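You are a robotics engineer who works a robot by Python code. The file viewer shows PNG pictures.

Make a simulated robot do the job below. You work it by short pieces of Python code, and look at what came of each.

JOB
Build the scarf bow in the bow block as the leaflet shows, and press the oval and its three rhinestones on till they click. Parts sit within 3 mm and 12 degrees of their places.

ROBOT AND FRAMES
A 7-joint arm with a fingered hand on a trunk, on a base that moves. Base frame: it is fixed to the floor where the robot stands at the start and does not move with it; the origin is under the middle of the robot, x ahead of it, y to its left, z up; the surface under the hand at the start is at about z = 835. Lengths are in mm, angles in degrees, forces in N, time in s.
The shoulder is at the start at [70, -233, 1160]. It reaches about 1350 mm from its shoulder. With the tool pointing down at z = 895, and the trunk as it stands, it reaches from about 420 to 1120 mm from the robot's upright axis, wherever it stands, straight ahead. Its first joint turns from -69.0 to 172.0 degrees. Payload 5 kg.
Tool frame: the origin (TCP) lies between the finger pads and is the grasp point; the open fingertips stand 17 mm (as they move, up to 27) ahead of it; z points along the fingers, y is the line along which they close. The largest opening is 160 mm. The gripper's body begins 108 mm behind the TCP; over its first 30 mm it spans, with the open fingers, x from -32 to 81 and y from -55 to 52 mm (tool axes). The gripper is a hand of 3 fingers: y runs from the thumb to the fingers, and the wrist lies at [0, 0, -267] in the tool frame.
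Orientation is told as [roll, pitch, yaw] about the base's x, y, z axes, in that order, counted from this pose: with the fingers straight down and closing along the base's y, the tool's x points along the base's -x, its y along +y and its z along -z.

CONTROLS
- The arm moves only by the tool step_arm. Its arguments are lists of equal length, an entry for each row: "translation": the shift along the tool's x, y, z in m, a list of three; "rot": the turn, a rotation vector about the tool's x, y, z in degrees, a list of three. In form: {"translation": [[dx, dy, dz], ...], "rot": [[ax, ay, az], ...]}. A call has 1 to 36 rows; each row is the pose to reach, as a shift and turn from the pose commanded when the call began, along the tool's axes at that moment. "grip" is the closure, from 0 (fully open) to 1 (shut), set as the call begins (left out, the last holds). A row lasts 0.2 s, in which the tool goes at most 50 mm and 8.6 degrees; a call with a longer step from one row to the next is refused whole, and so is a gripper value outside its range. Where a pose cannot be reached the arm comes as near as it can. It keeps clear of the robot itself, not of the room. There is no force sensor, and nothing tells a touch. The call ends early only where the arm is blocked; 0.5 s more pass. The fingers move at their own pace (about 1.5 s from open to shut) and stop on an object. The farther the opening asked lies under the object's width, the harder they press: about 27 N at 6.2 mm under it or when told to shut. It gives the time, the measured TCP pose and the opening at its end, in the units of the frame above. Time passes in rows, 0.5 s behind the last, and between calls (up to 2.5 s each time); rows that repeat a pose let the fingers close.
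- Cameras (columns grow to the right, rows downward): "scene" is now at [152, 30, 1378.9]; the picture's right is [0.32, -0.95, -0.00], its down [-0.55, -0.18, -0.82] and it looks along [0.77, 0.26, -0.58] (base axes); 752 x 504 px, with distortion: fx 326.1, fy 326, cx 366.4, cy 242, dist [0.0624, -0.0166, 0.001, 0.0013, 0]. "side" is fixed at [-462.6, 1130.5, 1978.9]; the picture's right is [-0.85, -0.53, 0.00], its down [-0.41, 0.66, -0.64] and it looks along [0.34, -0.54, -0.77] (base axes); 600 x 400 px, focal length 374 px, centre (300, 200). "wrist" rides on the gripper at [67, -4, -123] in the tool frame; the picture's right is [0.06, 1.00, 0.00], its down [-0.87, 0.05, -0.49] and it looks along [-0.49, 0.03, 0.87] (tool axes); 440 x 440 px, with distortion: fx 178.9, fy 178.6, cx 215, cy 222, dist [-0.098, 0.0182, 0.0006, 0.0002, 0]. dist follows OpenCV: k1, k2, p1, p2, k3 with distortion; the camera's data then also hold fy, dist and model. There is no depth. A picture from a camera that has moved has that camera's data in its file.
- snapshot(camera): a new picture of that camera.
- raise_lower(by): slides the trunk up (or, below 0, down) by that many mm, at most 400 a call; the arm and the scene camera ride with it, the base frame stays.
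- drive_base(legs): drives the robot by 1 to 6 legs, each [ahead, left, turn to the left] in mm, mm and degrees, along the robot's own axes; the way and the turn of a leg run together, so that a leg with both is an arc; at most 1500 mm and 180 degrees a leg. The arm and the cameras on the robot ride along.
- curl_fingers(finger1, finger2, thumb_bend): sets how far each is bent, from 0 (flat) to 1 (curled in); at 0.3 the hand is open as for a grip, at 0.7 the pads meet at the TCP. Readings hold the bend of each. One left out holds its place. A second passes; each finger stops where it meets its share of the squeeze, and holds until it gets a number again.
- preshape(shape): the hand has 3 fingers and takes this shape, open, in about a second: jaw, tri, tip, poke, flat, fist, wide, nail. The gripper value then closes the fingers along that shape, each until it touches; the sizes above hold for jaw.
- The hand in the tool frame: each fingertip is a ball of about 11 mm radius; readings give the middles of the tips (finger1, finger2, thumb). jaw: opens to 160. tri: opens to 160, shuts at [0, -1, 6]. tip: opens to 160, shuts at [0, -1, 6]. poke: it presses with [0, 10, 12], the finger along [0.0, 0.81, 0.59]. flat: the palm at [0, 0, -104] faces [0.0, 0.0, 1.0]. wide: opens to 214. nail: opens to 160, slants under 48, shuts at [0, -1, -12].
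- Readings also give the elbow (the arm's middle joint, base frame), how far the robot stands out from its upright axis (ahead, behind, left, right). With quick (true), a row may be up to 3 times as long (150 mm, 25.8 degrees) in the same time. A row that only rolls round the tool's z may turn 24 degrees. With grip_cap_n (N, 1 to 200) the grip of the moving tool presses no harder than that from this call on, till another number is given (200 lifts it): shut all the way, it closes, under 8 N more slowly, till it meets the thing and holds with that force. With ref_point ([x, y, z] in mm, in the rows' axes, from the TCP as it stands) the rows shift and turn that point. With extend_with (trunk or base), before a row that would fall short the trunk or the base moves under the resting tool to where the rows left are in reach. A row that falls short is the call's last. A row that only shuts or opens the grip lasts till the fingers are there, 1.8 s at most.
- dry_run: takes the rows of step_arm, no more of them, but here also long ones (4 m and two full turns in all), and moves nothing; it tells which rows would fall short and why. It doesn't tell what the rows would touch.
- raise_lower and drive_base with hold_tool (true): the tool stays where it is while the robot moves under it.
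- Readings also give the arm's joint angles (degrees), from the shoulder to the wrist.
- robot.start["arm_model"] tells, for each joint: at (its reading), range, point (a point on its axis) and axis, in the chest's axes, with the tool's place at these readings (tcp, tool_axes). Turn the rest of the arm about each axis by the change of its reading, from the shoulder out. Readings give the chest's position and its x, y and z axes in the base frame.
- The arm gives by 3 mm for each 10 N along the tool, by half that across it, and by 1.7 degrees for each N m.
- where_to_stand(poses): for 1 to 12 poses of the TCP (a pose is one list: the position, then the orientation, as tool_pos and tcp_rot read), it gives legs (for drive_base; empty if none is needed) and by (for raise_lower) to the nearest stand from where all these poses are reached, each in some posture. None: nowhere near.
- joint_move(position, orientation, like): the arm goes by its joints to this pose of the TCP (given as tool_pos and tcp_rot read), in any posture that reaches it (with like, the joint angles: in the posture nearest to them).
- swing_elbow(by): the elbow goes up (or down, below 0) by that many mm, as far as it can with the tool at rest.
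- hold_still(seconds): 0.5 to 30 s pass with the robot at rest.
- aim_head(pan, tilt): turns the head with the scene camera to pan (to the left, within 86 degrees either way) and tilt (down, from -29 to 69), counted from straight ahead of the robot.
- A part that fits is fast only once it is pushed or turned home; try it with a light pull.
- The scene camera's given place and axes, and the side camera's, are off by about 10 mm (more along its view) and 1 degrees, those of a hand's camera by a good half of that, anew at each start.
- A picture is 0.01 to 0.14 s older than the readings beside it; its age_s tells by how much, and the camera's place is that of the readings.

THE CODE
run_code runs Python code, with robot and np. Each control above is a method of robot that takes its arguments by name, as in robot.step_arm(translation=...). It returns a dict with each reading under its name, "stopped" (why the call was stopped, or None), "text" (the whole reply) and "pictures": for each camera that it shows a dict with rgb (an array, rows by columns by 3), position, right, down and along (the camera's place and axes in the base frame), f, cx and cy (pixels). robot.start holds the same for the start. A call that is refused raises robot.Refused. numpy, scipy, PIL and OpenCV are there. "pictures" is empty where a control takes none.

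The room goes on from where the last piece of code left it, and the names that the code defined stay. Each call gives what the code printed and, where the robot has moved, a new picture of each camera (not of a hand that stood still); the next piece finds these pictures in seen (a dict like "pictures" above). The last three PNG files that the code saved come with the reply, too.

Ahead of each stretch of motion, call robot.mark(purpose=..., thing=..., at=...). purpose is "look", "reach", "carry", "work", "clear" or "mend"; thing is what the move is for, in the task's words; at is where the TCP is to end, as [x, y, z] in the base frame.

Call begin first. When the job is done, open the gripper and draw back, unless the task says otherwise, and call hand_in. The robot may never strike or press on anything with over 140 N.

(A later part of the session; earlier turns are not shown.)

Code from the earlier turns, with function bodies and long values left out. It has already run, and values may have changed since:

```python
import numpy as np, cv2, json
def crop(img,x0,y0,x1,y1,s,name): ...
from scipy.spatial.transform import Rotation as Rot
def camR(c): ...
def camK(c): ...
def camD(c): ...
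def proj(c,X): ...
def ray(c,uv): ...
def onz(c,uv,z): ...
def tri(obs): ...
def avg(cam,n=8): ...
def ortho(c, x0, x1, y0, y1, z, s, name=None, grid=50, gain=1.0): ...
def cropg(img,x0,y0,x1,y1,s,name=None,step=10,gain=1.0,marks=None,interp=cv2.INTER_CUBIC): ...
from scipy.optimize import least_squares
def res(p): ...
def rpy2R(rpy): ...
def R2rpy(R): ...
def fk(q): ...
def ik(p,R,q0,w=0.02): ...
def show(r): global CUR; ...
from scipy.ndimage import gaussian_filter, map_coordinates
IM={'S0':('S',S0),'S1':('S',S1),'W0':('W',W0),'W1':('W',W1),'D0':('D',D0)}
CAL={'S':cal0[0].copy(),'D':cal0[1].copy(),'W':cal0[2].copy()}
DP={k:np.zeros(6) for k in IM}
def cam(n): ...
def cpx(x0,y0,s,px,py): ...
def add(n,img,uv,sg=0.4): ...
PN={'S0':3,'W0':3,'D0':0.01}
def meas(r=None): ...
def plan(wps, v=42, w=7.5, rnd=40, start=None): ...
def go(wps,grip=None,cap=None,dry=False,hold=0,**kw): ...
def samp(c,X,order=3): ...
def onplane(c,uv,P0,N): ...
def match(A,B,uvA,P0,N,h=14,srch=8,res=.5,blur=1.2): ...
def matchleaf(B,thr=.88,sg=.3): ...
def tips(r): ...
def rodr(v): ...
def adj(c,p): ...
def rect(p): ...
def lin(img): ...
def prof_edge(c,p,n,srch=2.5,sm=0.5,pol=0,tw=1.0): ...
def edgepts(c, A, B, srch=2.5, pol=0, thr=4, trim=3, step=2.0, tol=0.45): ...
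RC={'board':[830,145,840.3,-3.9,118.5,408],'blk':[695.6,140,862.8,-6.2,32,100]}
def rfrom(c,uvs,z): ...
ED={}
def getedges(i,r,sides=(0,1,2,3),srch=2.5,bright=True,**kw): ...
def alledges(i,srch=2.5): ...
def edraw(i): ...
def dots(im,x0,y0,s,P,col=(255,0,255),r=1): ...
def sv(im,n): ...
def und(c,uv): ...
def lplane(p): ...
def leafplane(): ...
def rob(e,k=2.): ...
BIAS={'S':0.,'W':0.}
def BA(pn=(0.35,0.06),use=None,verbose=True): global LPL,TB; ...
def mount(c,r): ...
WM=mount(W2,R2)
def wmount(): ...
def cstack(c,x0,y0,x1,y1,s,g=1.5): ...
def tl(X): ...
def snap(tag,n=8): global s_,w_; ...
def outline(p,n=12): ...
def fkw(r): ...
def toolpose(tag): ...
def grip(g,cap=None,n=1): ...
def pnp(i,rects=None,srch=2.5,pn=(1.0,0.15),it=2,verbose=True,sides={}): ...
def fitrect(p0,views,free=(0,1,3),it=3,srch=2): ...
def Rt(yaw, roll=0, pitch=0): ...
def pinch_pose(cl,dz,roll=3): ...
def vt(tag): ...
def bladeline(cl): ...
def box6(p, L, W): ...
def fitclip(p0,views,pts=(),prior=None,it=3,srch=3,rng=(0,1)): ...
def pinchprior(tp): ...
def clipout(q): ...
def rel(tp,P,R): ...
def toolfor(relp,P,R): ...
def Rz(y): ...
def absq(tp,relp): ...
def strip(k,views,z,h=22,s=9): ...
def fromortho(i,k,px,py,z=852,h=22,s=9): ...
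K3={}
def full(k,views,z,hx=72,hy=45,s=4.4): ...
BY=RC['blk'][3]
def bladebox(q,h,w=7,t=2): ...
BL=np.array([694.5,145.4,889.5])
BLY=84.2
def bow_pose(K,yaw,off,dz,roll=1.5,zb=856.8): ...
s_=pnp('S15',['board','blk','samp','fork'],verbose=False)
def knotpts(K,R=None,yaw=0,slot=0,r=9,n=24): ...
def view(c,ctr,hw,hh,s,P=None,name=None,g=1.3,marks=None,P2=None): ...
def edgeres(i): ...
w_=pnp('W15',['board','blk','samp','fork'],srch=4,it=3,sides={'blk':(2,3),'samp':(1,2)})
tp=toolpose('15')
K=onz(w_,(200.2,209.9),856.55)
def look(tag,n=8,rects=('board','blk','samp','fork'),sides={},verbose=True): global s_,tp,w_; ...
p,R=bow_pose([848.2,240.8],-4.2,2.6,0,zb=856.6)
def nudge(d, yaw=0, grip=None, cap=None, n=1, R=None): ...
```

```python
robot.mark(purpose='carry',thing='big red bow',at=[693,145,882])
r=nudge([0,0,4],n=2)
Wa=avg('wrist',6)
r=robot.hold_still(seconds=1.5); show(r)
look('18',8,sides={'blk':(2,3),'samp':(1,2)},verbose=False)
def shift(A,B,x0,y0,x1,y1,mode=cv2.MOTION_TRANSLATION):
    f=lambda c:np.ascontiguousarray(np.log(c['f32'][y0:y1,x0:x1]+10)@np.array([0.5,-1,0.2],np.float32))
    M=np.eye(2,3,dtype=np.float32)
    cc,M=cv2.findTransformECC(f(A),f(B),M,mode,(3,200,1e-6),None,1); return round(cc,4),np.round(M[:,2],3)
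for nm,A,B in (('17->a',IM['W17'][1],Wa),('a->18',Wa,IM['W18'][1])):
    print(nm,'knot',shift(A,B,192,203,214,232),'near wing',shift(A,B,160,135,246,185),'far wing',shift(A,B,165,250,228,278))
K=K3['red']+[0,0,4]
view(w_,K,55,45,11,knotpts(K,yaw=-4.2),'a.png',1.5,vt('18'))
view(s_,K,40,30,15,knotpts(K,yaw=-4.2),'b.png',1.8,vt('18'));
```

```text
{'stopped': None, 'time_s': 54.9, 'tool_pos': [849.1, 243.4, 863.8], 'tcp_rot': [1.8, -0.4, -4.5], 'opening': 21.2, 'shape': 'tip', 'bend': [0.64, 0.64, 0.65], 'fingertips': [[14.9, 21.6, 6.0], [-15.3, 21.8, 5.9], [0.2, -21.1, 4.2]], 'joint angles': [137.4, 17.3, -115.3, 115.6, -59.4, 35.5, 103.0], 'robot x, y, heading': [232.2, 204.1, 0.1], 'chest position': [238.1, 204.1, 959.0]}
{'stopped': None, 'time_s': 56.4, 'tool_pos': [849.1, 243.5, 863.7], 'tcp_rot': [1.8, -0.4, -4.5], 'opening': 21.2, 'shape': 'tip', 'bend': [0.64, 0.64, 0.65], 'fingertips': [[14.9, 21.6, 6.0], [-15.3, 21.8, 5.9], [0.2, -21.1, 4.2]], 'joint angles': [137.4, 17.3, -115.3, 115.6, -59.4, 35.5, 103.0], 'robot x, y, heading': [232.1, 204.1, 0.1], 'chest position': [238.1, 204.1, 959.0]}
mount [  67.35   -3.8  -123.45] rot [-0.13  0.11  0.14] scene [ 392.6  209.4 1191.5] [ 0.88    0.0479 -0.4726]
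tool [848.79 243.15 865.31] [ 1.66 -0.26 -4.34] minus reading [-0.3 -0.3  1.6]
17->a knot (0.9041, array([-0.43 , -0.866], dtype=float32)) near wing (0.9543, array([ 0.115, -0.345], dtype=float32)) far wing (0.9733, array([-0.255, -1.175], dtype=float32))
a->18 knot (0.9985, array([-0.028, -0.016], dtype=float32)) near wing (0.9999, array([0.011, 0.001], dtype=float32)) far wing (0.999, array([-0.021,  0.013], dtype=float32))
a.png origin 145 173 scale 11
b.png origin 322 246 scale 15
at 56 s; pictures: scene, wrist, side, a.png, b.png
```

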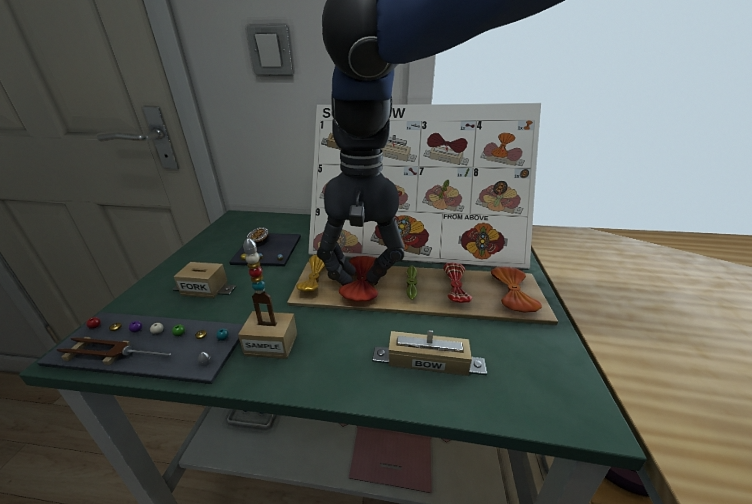

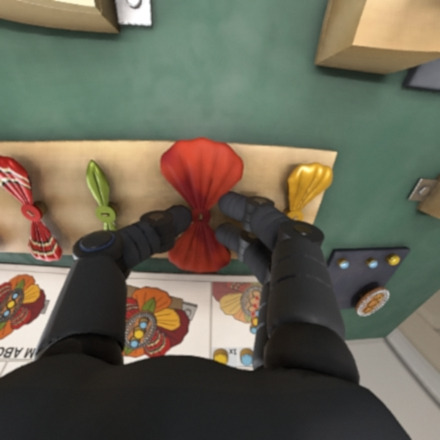

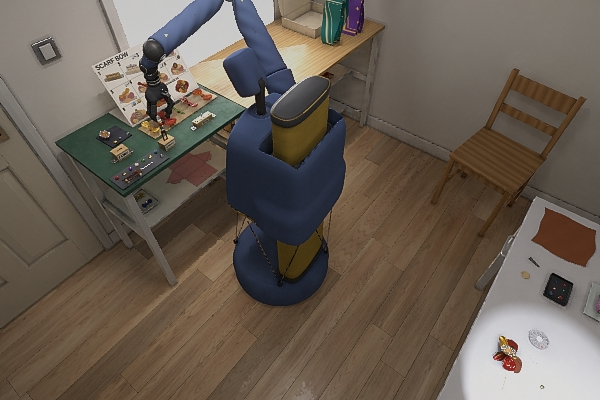

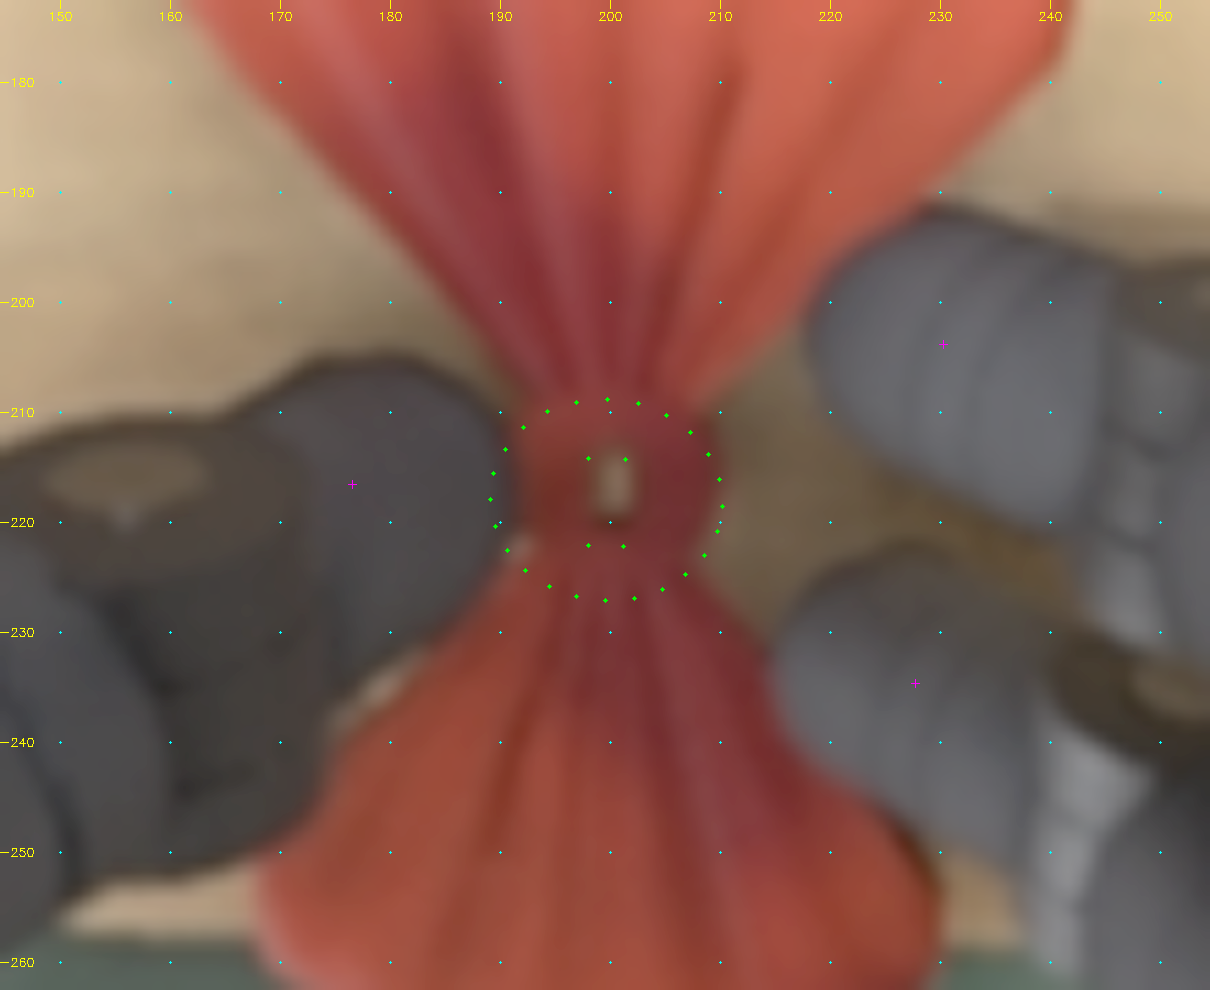

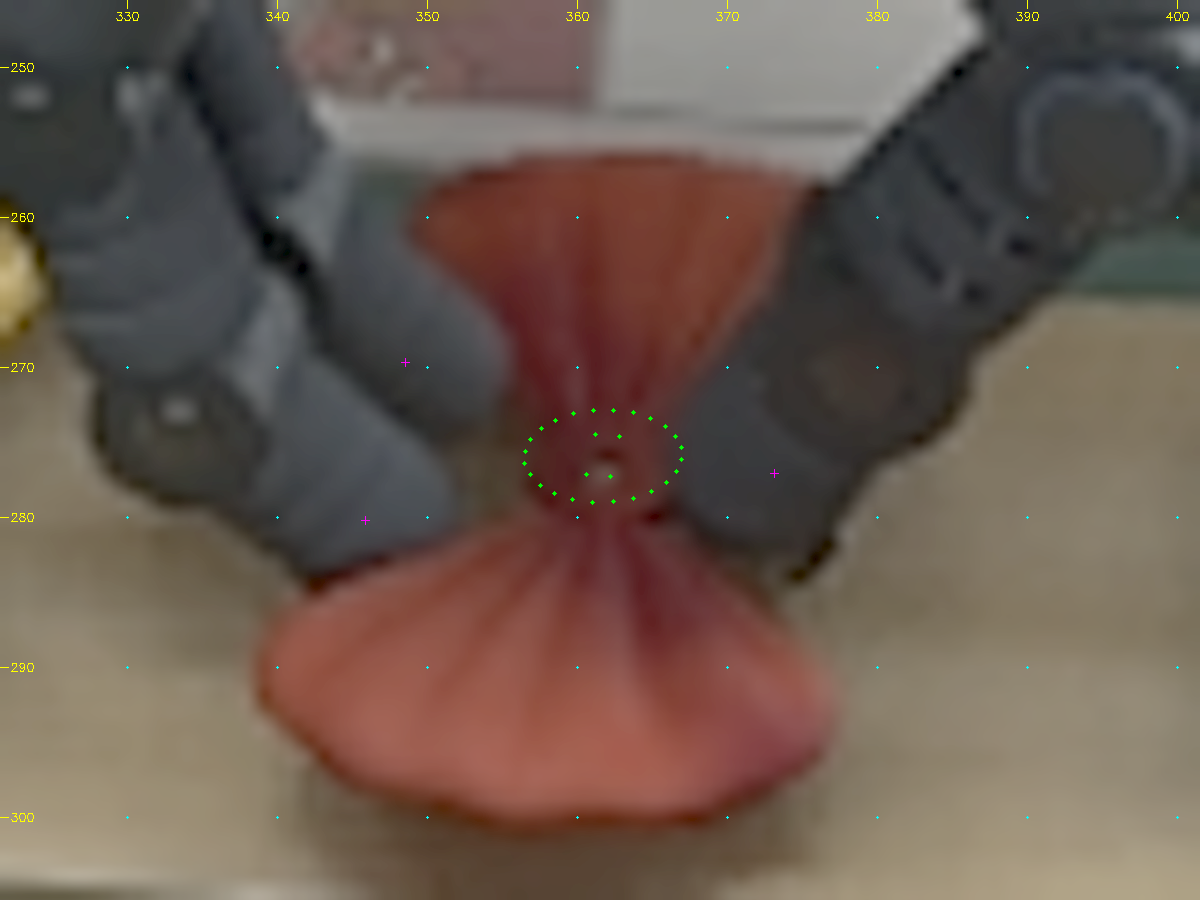

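```python
Kn=onz(w_,(200.3,216.6),858.15); print(Kn)
relk=rel(tp,Kn,Rz(-4.3)); print('knot in tool',np.round(relk[0],2))
p,R=toolfor(relk,BL+[14,-1.4,2.8+5],Rz(BLY)); print(p,R2rpy(R))
y0=R2rpy(tp[1])
wp=[(tp[0]+[0,0,14],tp[1]),(tp[0]+[-8,-5,42],[1.5,0,-2]),([770,190,918],[1.5,0,45]),(p+[8,4,8],R),(p,R)]
r=go(wp,start=tp,v=24,w=7,rnd=8)
look('19',10,sides={'blk':(0,2)})
Kp=tp[0]+tp[1]@relk[0]; Rk=tp[1]@relk[1]; print(Kp)
def bladetop(h=0): return BL+np.array([[a*3.5,b*1.,h] for a in(-1,1) for b in(-1,1)])@Rz(BLY).T
view(w_,Kp,55,45,11,knotpts(Kp,Rk),'a.png',1.5,P2=np.r_[bladetop(),bladetop(-20),outline(RC['blk'],24)])
view(s_,Kp,70,45,10,knotpts(Kp,Rk),'b.png',1.6,P2=bladetop());
```

```text
[847.76178861 240.94024819 858.15      ]
knot in tool [ 0.89 -2.49  7.08]
[706.31305441 145.08213405 904.4551511 ] [ 1.66244998 -0.25584414 84.15791555]
18 rows
{'stopped': None, 'time_s': 60.2, 'tool_pos': [704.6, 146.6, 903.3], 'tcp_rot': [1.5, -0.3, 84.0], 'opening': 21.5, 'shape': 'tip', 'bend': [0.65, 0.64, 0.65], 'fingertips': [[15.7, 20.9, 5.7], [-15.3, 21.8, 5.9], [0.2, -21.1, 4.2]], 'joint angles': [151.4, 27.6, -117.0, 133.9, -53.6, 42.5, 23.1], 'robot x, y, heading': [232.2, 204.1, 0.1], 'chest position': [235.9, 204.4, 957.7]}
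mount [  66.29   -3.69 -123.99] rot [-0.14  0.04  0.03] scene [ 391.5  208.6 1191.4] [ 0.8804  0.0483 -0.4717]
W19 dp [-2.74 -1.18  1.63 -0.15  0.38 -0.45] cost 81.9 edges [('board', 0, 33), ('board', 2, 22), ('board', 3, 9), ('blk', 0, 3), ('blk', 2, 14), ('samp', 0, 6), ('samp', 1, 11), ('samp', 2, 6), ('samp', 3, 9)]
tool [705.93 146.57 902.96] [ 1.56 -0.32 84.58] minus reading [ 1.3 -0.  -0.3]
[708.14146532 145.50840436 895.80787418]
a.png origin 145 172 scale 11
b.png origin 358 274 scale 10
at 60 s; pictures: scene, wrist, side, a.png, b.png
```

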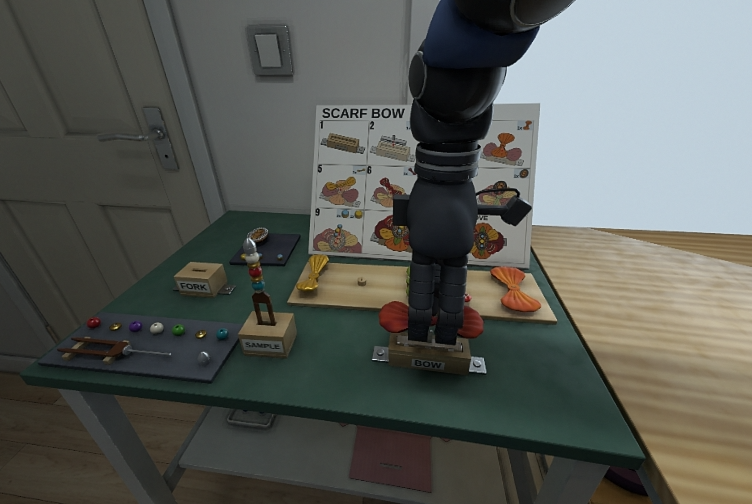

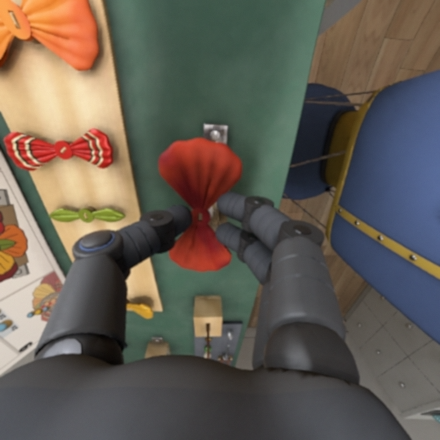

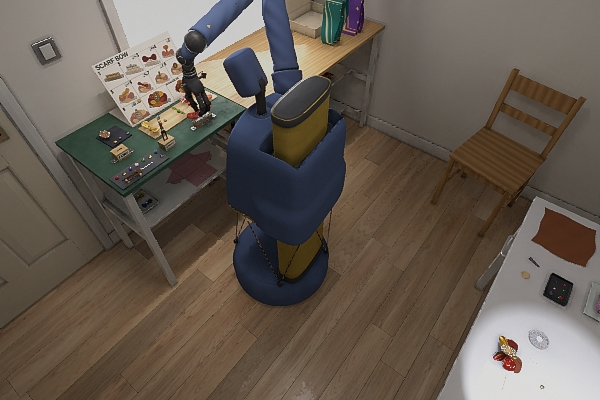

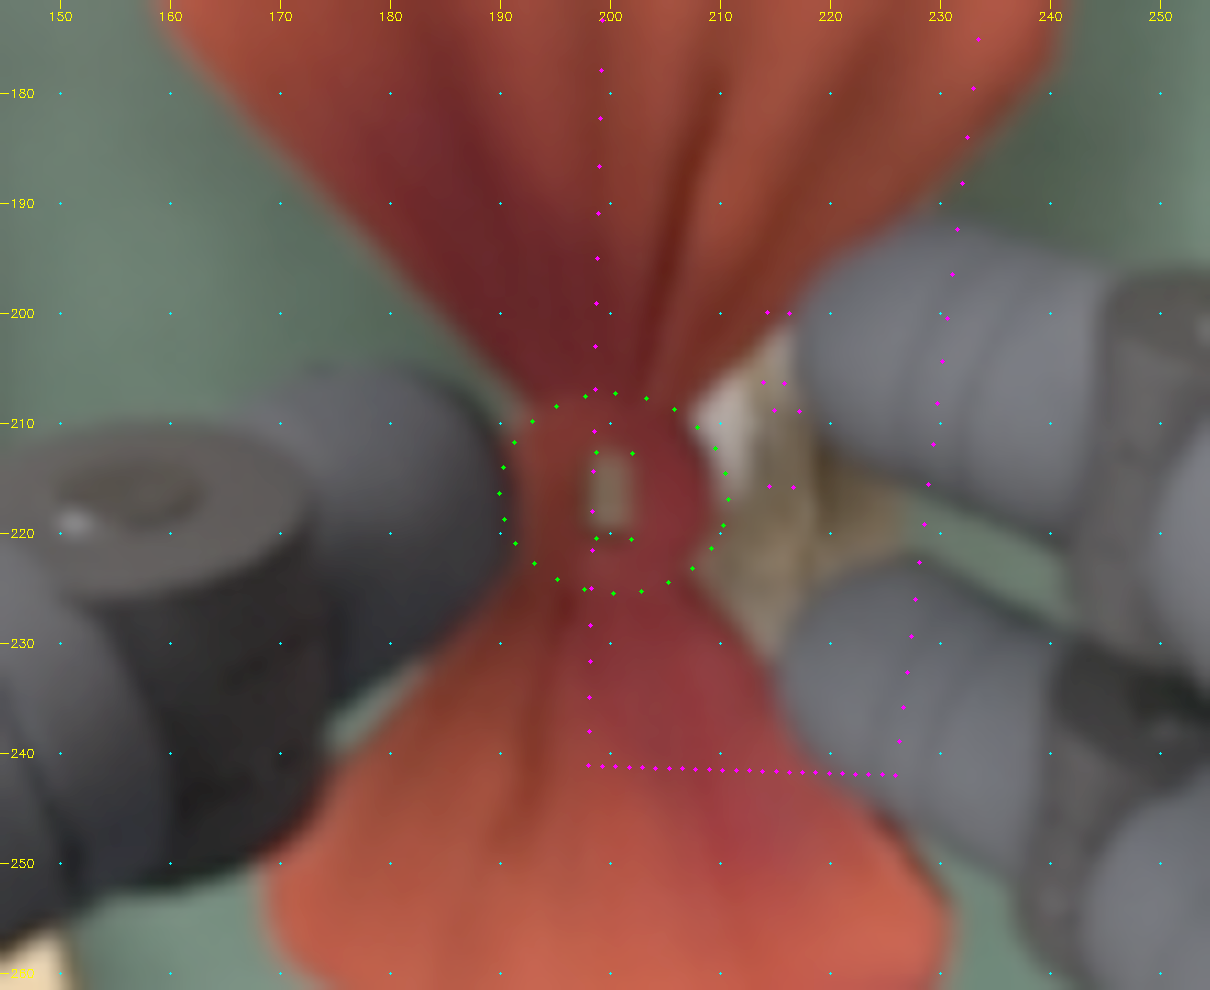

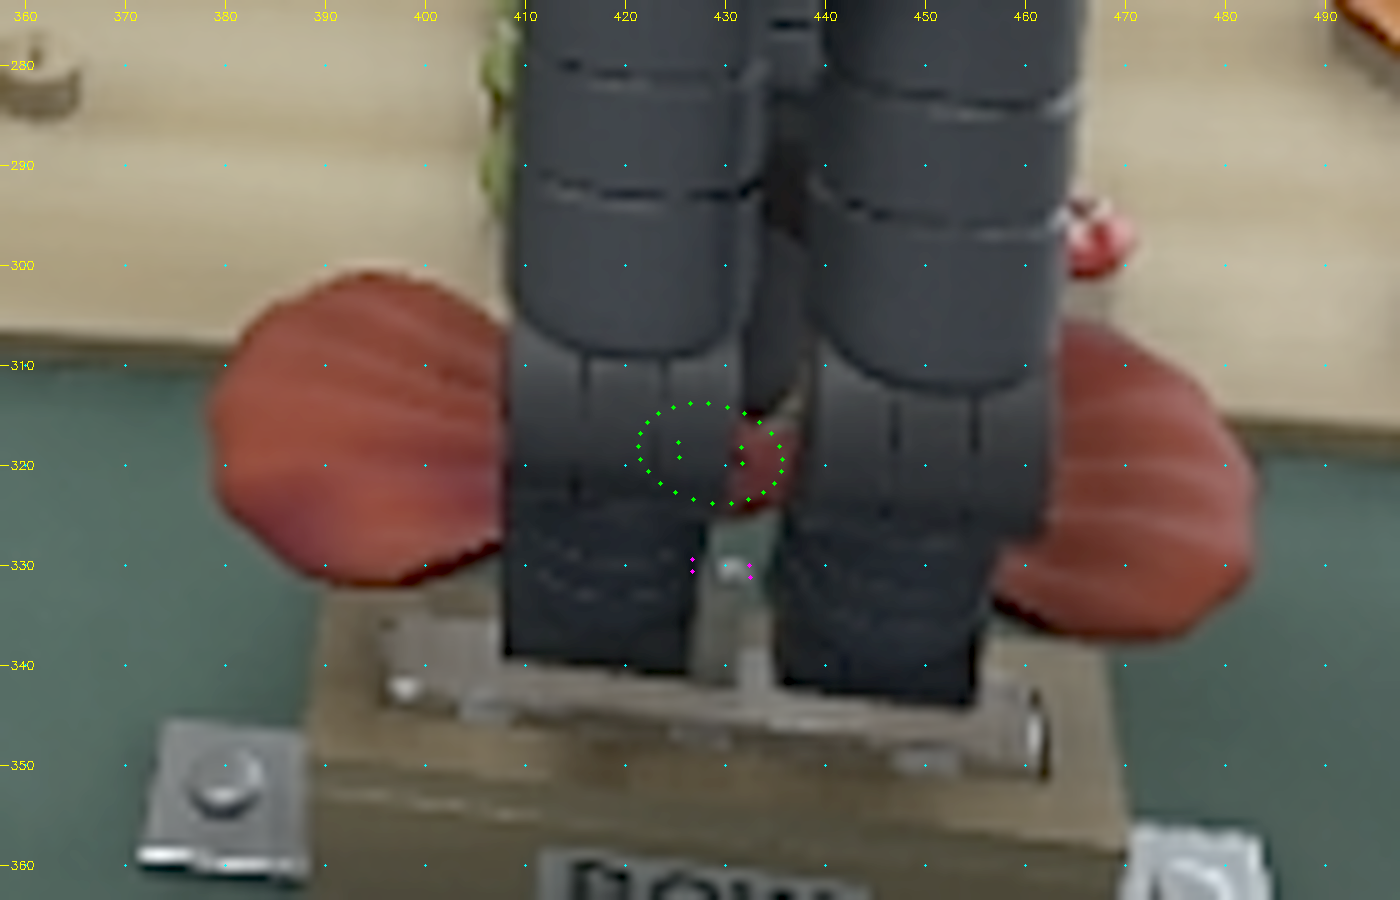

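```python
ZT=837.8
def anchors(A,n=60,mask=None,mind=12,q=0.02):
    c=cam(A); g=cv2.GaussianBlur(cv2.cvtColor(c['rgb'],cv2.COLOR_RGB2GRAY),(0,0),1.0)
    return cv2.goodFeaturesToTrack(g,n,q,mind,mask=mask,blockSize=7).reshape(-1,2)
def pnp(i,rects=None,srch=2.5,pn=(1.0,0.12),it=2,verbose=True,sides={},pts=(),mask=None):
    t,c=IM[i]
    if t=='S': pn=(.3,.04)
    DP.setdefault(i,np.zeros(6))
    for k in range(it):
        for key in [key for key in ED if key[0]==i]: ED.pop(key)
        for rn in (rects or ['board','blk','rec','fork','samp']):
            getedges(i,rn,sides.get(rn,(0,1,2,3)),srch=srch if k==0 else 1.5,bright=rn not in('rec','pad'),**({'trim':1.5,'step':1.} if rn in('clip','rec','tabR','tabL') else {}))
        for key in [key for key in ED if key[0]==i]:
            v=ED[key]
            if mask is not None: v=v[mask[np.round(v[:,1]).astype(int),np.round(v[:,0]).astype(int)]>0]
            if len(v)<4: ED.pop(key)
            else: ED[key]=v
        E=[(rect(RC[k_[1]]),k_[2],np.c_[und(c,v),np.ones(len(v))],k_[1]) for k_,v in ED.items() if k_[0]==i]
        def f(p):
            cc=adj(adj(c,p),CAL[t]); R=camR(cc); r=[p/np.array([pn[0]]*3+[pn[1]]*3)]
            for Q,sd,u,rn in E:
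                Q=(Q-cc['position'])@R.T; n=np.cross(Q[sd],Q[(sd+1)%4]); n/=np.hypot(n[0],n[1])
                e=u@n*cc['f']+BIAS[t]*(-1 if rn in('rec','pad') else 1); r.append(rob(e/.25,1.2)/np.sqrt(max(1,len(u)/2.5)))
            for X,uv,sg in pts: r.append(rob((proj(cc,X)-uv)/sg,1.2))
            return np.concatenate(r)
        s=least_squares(f,DP[i]); DP[i]=s.x
    if verbose: print(i,'dp',np.round(s.x,2),'cost',round(2*s.cost,1),'edges',[(e[3],e[1],len(e[2])) for e in E],'pts',len(pts))
    if t=='W': PN[i]=2.5
    return cam(i)
# steel tabs of the block, from the unobstructed views
ctr=RC['blk']; ey=Rz(BY)[:,1]
gR=rfrom(cam('S1'),[cpx(360,250,7.5,*p) for p in [(818,917),(948,925),(928,812),(820,804)]],840); gL=rfrom(cam('S1'),[cpx(360,250,7.5,*p) for p in [(90,826),(213,833),(222,735),(110,728)]],840)
print(np.round(gR,1),np.round(gL,1))
gR[3]=gL[3]=BY
RC['tabR']=fitrect(gR,[('S1',(1,2)),('S14',(1,2)),('W14',(0,1,2)),('W12',(0,1,2)),('W7',(0,1,2)),('W1',(0,1,2))],free=(0,1,2,4),srch=2.5)
RC['tabL']=fitrect(gL,[('S1',(2,3)),('S14',(2,3)),('W14',(0,2,3)),('W8',(0,2,3)),('W1',(0,2,3)),('W15',(2,3))],free=(0,1,2,4),srch=2.5)
TS={'tabR':(0,1,2),'tabL':(0,2,3)}
DP['W19']=np.zeros(6)
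w_=pnp('W19',['board','samp','tabR'],srch=4,it=3,sides=TS); edgeres('W19')
tp=toolpose('19'); print(np.round(tp[0],2),np.round(R2rpy(tp[1]),2),np.round(tp[0]-CUR['tool_pos'],1))
sv(dots(cropg(w_,0,0,300,380,3.6,None,0,1.2),0,0,3.6,edraw('W19')),'a.png')
```

```text
[688.2  83.1 840.   -2.   23.8  19.6] [701.  206.  840.   -2.3  22.1  21. ]
fit [688.6   83.83 840.15  -5.9   23.19  19.56] cost 49.0 [(1, 12), (2, 12), (1, 12), (2, 11), (0, 10), (1, 19), (2, 13), (0, 18), (1, 20), (2, 17), (0, 16), (1, 21), (2, 16), (0, 8), (1, 11), (2, 7)]
fit [701.1  205.96 839.31  -5.9   23.24  21.05] cost 22.3 [(2, 12), (3, 10), (2, 12), (3, 10), (0, 11), (2, 12), (3, 16), (0, 15), (2, 14), (3, 17), (0, 8), (2, 6), (3, 10), (2, 24), (3, 38)]
W19 dp [ 0.23 -1.08 -0.25  0.02  0.06 -0.09] cost 11.7 edges [('board', 0, 47), ('board', 2, 24), ('board', 3, 8), ('samp', 0, 6), ('samp', 1, 11), ('samp', 2, 6), ('samp', 3, 9), ('tabR', 0, 17), ('tabR', 1, 20), ('tabR', 2, 10)] pts 0
('W19', 'board', 0) 47 [0.24 0.14] [138. 194.]
('W19', 'board', 2) 24 [0.29 0.24] [ 47. 211.]
('W19', 'board', 3) 8 [0.15 0.21] [142. 310.]
('W19', 'samp', 0) 6 [0.27 0.08] [221. 327.]
('W19', 'samp', 1) 11 [0.19 0.04] [207. 317.]
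('W19', 'samp', 2) 6 [0.32 0.13] [194. 327.]
('W19', 'samp', 3) 9 [0.19 0.08] [208. 336.]
('W19', 'tabR', 0) 17 [0.24 0.19] [227. 136.]
('W19', 'tabR', 1) 20 [0.21 0.07] [215. 124.]
('W19', 'tabR', 2) 10 [0.19 0.3 ] [203. 131.]
[703.72 145.47 904.5 ] [ 1.45 -0.15 84.12] [-0.9 -1.1  1.2]
at 60 s; pictures: a.png
```

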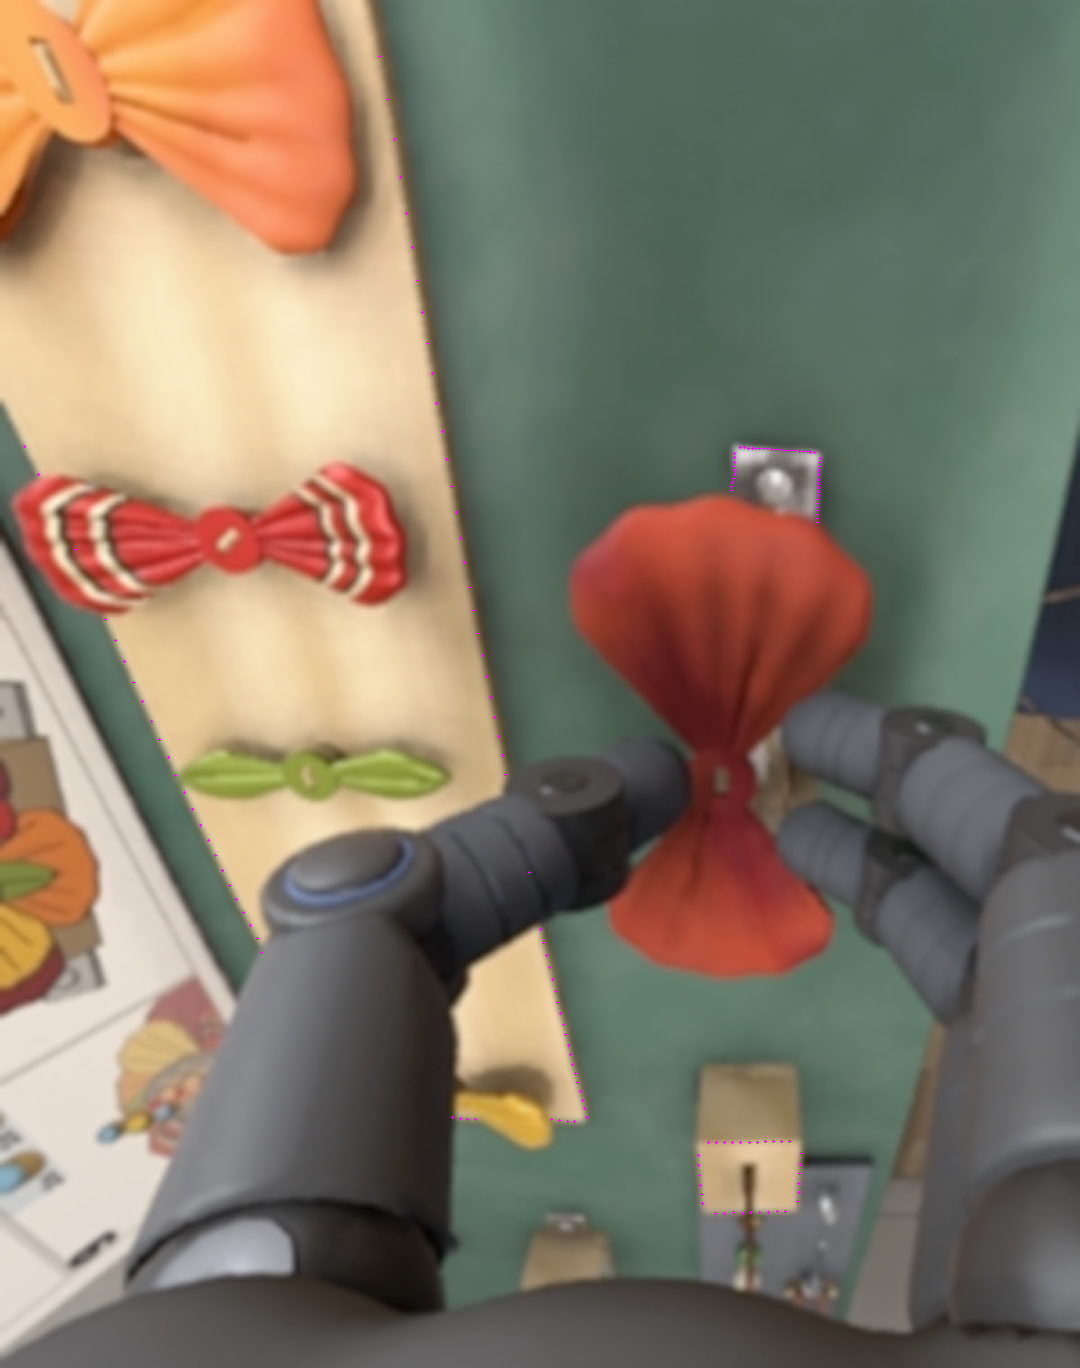

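```python
def onray_toolz(tag,uv,zt):
    m=adj(WM,CAL['W']); d=ray(m,uv)[0]; return m['position']+d*(zt-m['position'][2])/d[2]
km=onray_toolz('19',(200.05,216.1),8.4); print('slot mid in tool',km)
Km=tp[0]+tp[1]@km; print('slot mid',Km)
T=onz(s_,[cpx(358,274,10,205,420),cpx(358,274,10,1257,500)],Km[2]+3.5); print(T,T.mean(0),np.linalg.norm(T[0]-T[1]))
def segmask(c,col):
    f=c['f32']+1; r,g,b=f[...,0],f[...,1],f[...,2]
    return {'red':(r/g-1.55),'org':(r/b-2.1),'yel':((r+g)/2/b-1.9),'grn':(g/b-1.7)}[col]
def axis_from_mask(c,col,zt,x_rng,ctr):
    # mid-line of the wings in the tool's plane z=zt
    m=adj(WM,CAL['W']); S=segmask(c,col); out=[]
    for x in x_rng:
        ys=np.arange(-45,45,.1); X=np.c_[np.full(len(ys),ctr[0]+x),ctr[1]+ys,np.full(len(ys),zt)]
        uv=proj(m,X); v=map_coordinates(S,[uv[:,1],uv[:,0]],order=1)>0
        i0=len(ys)//2
        if not v[i0]: continue
        a=i0
        while a>0 and v[a]: a-=1
        b=i0
        while b<len(ys)-1 and v[b]: b+=1
        out.append((x,(ys[a]+ys[b])/2,ys[b]-ys[a]))
    return np.array(out)
for i in ('W16','W18','W19'):
    A=axis_from_mask(IM[i][1],'red',5,[-55,-50,-46,40,44,48,52],km); k=np.polyfit(A[:,0],A[:,1],1); print(i,np.round(A,1).tolist(),'angle',round(np.degrees(np.arctan(k[0])),2),'offset',round(k[1],2))
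```

```text
slot mid in tool [ 0.65751401 -2.79535717  8.4       ]
slot mid [706.21919591 144.56810882 896.03125081]
[[707.74043336 209.51391212 899.53125081]
 [698.27056704  81.04211873 899.53125081]] [703.0055002  145.27801543 899.53125081] 128.82034026612374
W16 [[-55.0, -0.5, 49.3], [-50.0, -0.3, 58.4], [-46.0, 0.3, 61.8], [40.0, 0.2, 62.3], [44.0, 0.3, 62.7], [48.0, 0.4, 62.2], [52.0, 0.6, 59.2]] angle 0.34 offset 0.09
W18 [[-55.0, -0.2, 50.8], [-50.0, -0.4, 59.4], [-46.0, -0.4, 62.0], [40.0, 0.6, 62.4], [44.0, 0.6, 62.5], [48.0, 0.6, 61.4], [52.0, 0.5, 56.9]] angle 0.52 offset 0.13
W19 [[-55.0, 1.6, 46.8], [-50.0, 1.4, 56.6], [-46.0, 0.7, 60.3], [40.0, -0.5, 62.5], [44.0, -0.5, 62.6], [48.0, -0.6, 61.4], [52.0, -0.6, 56.6]] angle -1.07 offset 0.29
at 60 s; pictures: none, as the robot has not moved
```

```python
relk=rel(tp,Km,Rz(85.2))
p,R=toolfor(relk,BL+[0,0,1.4+1.5],Rz(BLY))
r=go([(p,R)],start=tp,v=7)
def look(tag,n=8,rects=('board','samp','fork','tabR','tabL'),sides={},verbose=True):
    global w_,s_,tp
    snap(tag,n); sd=dict(TS); sd.update(sides)
    w_=pnp('W'+tag,list(rects),srch=4,it=3,sides=sd,verbose=verbose); s_=pnp('S'+tag,['board','samp','fork','tabR','tabL'],sides={'tabR':(1,2),'tabL':(2,3)},verbose=False); tp=toolpose(tag)
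    print('tool',np.round(tp[0],2),np.round(R2rpy(tp[1]),2),'minus reading',np.round(tp[0]-CUR['tool_pos'],1))
look('20',10,rects=('board','samp','tabR'))
Kp=tp[0]+tp[1]@relk[0]; Rk=tp[1]@relk[1]; print('slot-blade',np.round(Kp-BL,2))
view(w_,Kp,25,22,22,knotpts(Kp+[0,0,1.4],Rk),'a.png',1.6,P2=bladetop())
view(s_,Kp,25,22,22,knotpts(Kp+[0,0,1.4],Rk),'b.png',1.8,P2=bladetop());
```

```text
5 rows
{'stopped': None, 'time_s': 61.6, 'tool_pos': [692.4, 146.4, 899.9], 'tcp_rot': [1.7, -0.4, 83.0], 'opening': 21.5, 'shape': 'tip', 'bend': [0.65, 0.64, 0.65], 'fingertips': [[15.7, 20.9, 5.7], [-15.3, 21.8, 5.9], [0.2, -21.1, 4.2]], 'joint angles': [151.3, 28.0, -116.0, 135.3, -53.3, 42.3, 25.8], 'robot x, y, heading': [232.1, 204.1, 0.1], 'chest position': [235.9, 204.4, 957.7]}
mount [  66.78   -5.04 -123.67] rot [-0.18  0.19  0.04] scene [ 391.4  208.5 1191.4] [ 0.8805  0.0483 -0.4716]
W20 dp [ 1.16 -0.06 -0.34 -0.02  0.13 -0.  ] cost 11.7 edges [('board', 0, 48), ('board', 2, 22), ('board', 3, 6), ('samp', 0, 6), ('samp', 1, 11), ('samp', 2, 6), ('samp', 3, 8), ('tabR', 0, 15), ('tabR', 1, 21), ('tabR', 2, 14)] pts 0
tool [692.11 145.5  901.35] [ 1.61 -0.24 83.01] minus reading [-0.3 -0.9  1.4]
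slot-blade [ 0.07 -0.82  3.37]
a.png origin 175 194 scale 22
b.png origin 405 306 scale 22
at 62 s; pictures: scene, wrist, side, a.png, b.png
```

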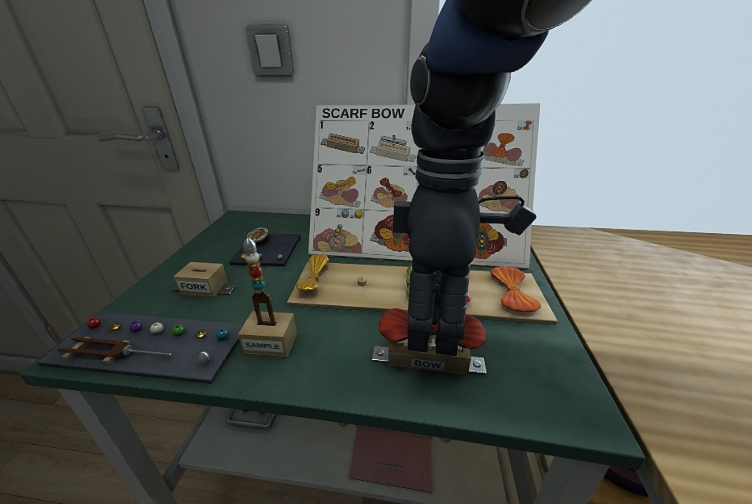

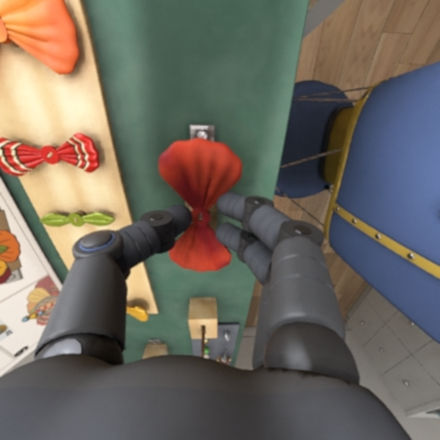

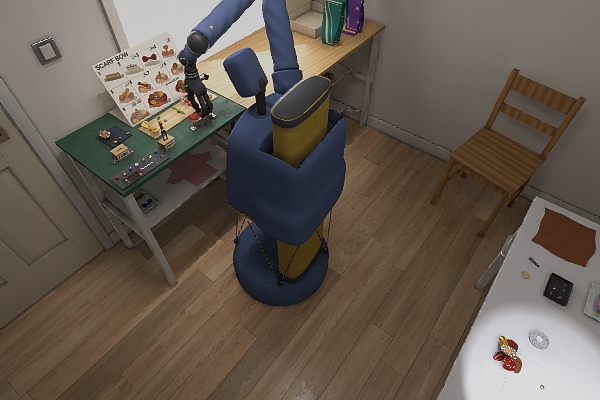

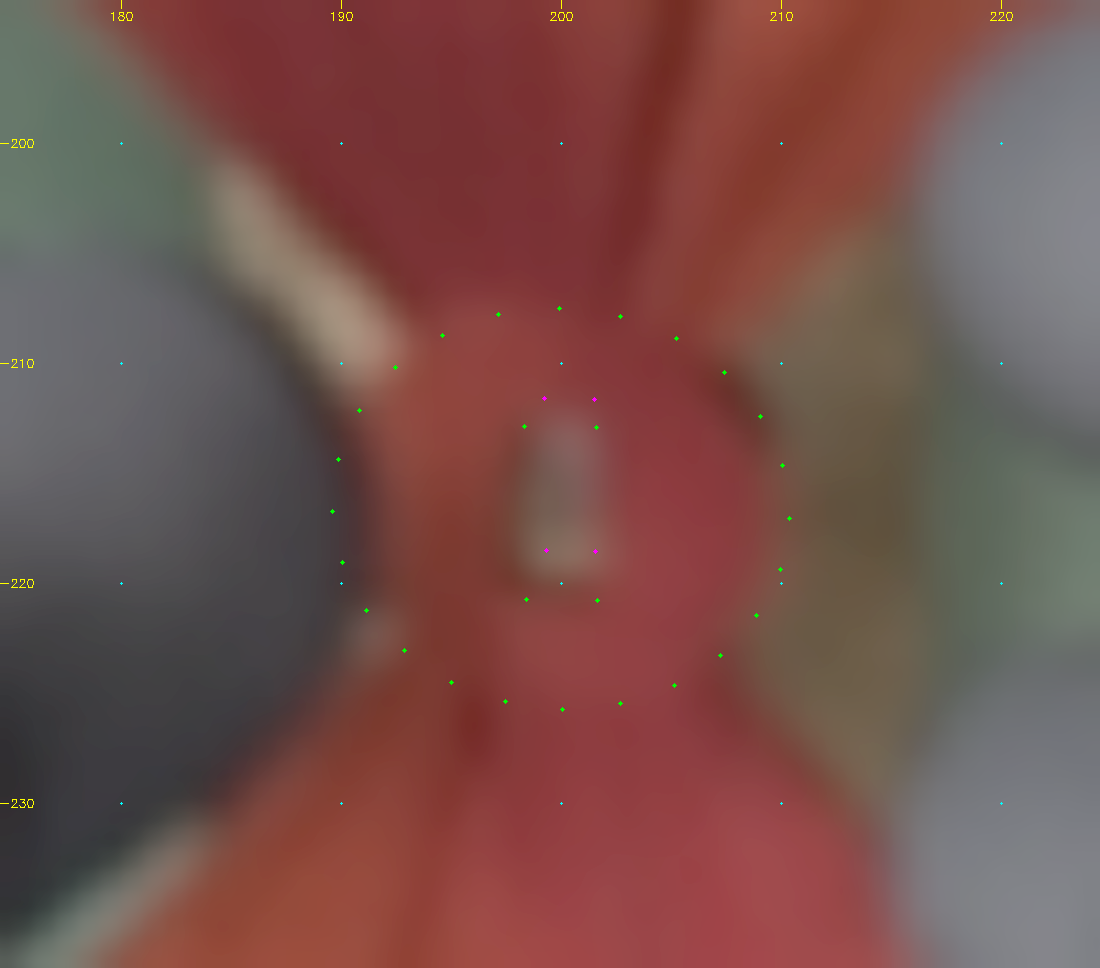

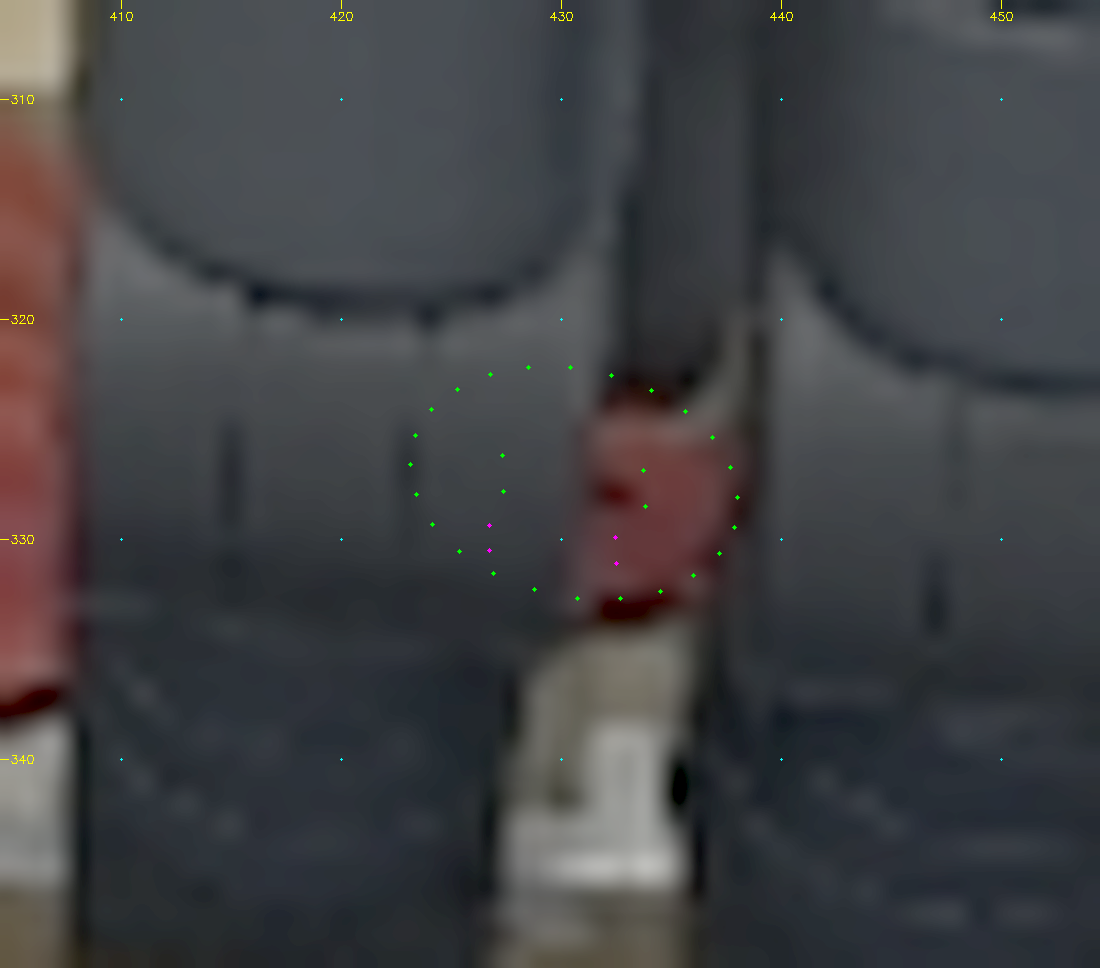

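```python
km=onray_toolz('20',(200.05,216.1),9.3); Km=tp[0]+tp[1]@km; print(Km-BL)
Rk=Rz(84.1)@Rot.from_euler('x',6,degrees=True).as_matrix()   # thumb side (right) low
relk=rel(tp,Km,Rk)
p1,R1=toolfor(relk,BL+[0.1,0,2.2],Rz(BLY)); p2,R2_=toolfor(relk,BL+[0.1,0,-4.5],Rz(BLY)); print(R2rpy(R1))
r=go([(p1,R1),(p2,R2_)],start=tp,v=2.5,w=4,rnd=0)
look('21',8,rects=('board','samp','tabR'),verbose=False)
Kp=tp[0]+tp[1]@relk[0]; Rk=tp[1]@relk[1]; print('slot-blade',np.round(Kp-BL,2))
A,B=IM['W20'][1],IM['W21'][1]
view(w_,Kp,45,40,12,knotpts(Kp+[0,0,1.4],Rk),'a.png',1.6,P2=bladetop())
view(s_,Kp,65,36,12,knotpts(Kp+[0,0,1.4],Rk),'b.png',1.8,P2=bladetop());
```

```text
[ 0.16308838 -0.34295114  2.46975326]
[-4.38464171 -0.35270519 83.13825598]
7 rows
{'stopped': None, 'time_s': 63.3, 'tool_pos': [691.8, 147.4, 892.7], 'tcp_rot': [-4.5, -0.5, 83.0], 'opening': 21.5, 'shape': 'tip', 'bend': [0.65, 0.64, 0.65], 'fingertips': [[15.7, 20.9, 5.7], [-15.3, 21.8, 5.9], [0.2, -21.1, 4.2]], 'joint angles': [150.3, 27.9, -112.2, 138.5, -56.3, 36.3, 28.8], 'robot x, y, heading': [232.1, 204.1, 0.1], 'chest position': [235.8, 204.4, 957.7]}
mount [  66.97   -4.48 -123.82] rot [-0.21  0.09  0.03] scene [ 391.4  208.6 1191.4] [ 0.8805  0.0482 -0.4716]
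tool [691.29 146.6  893.43] [-4.52 -0.34 83.06] minus reading [-0.5 -0.8  0.7]
slot-blade [ 0.33  0.65 -5.12]
a.png origin 155 176 scale 12
b.png origin 364 297 scale 12
at 63 s; pictures: scene, wrist, side, a.png, b.png
```

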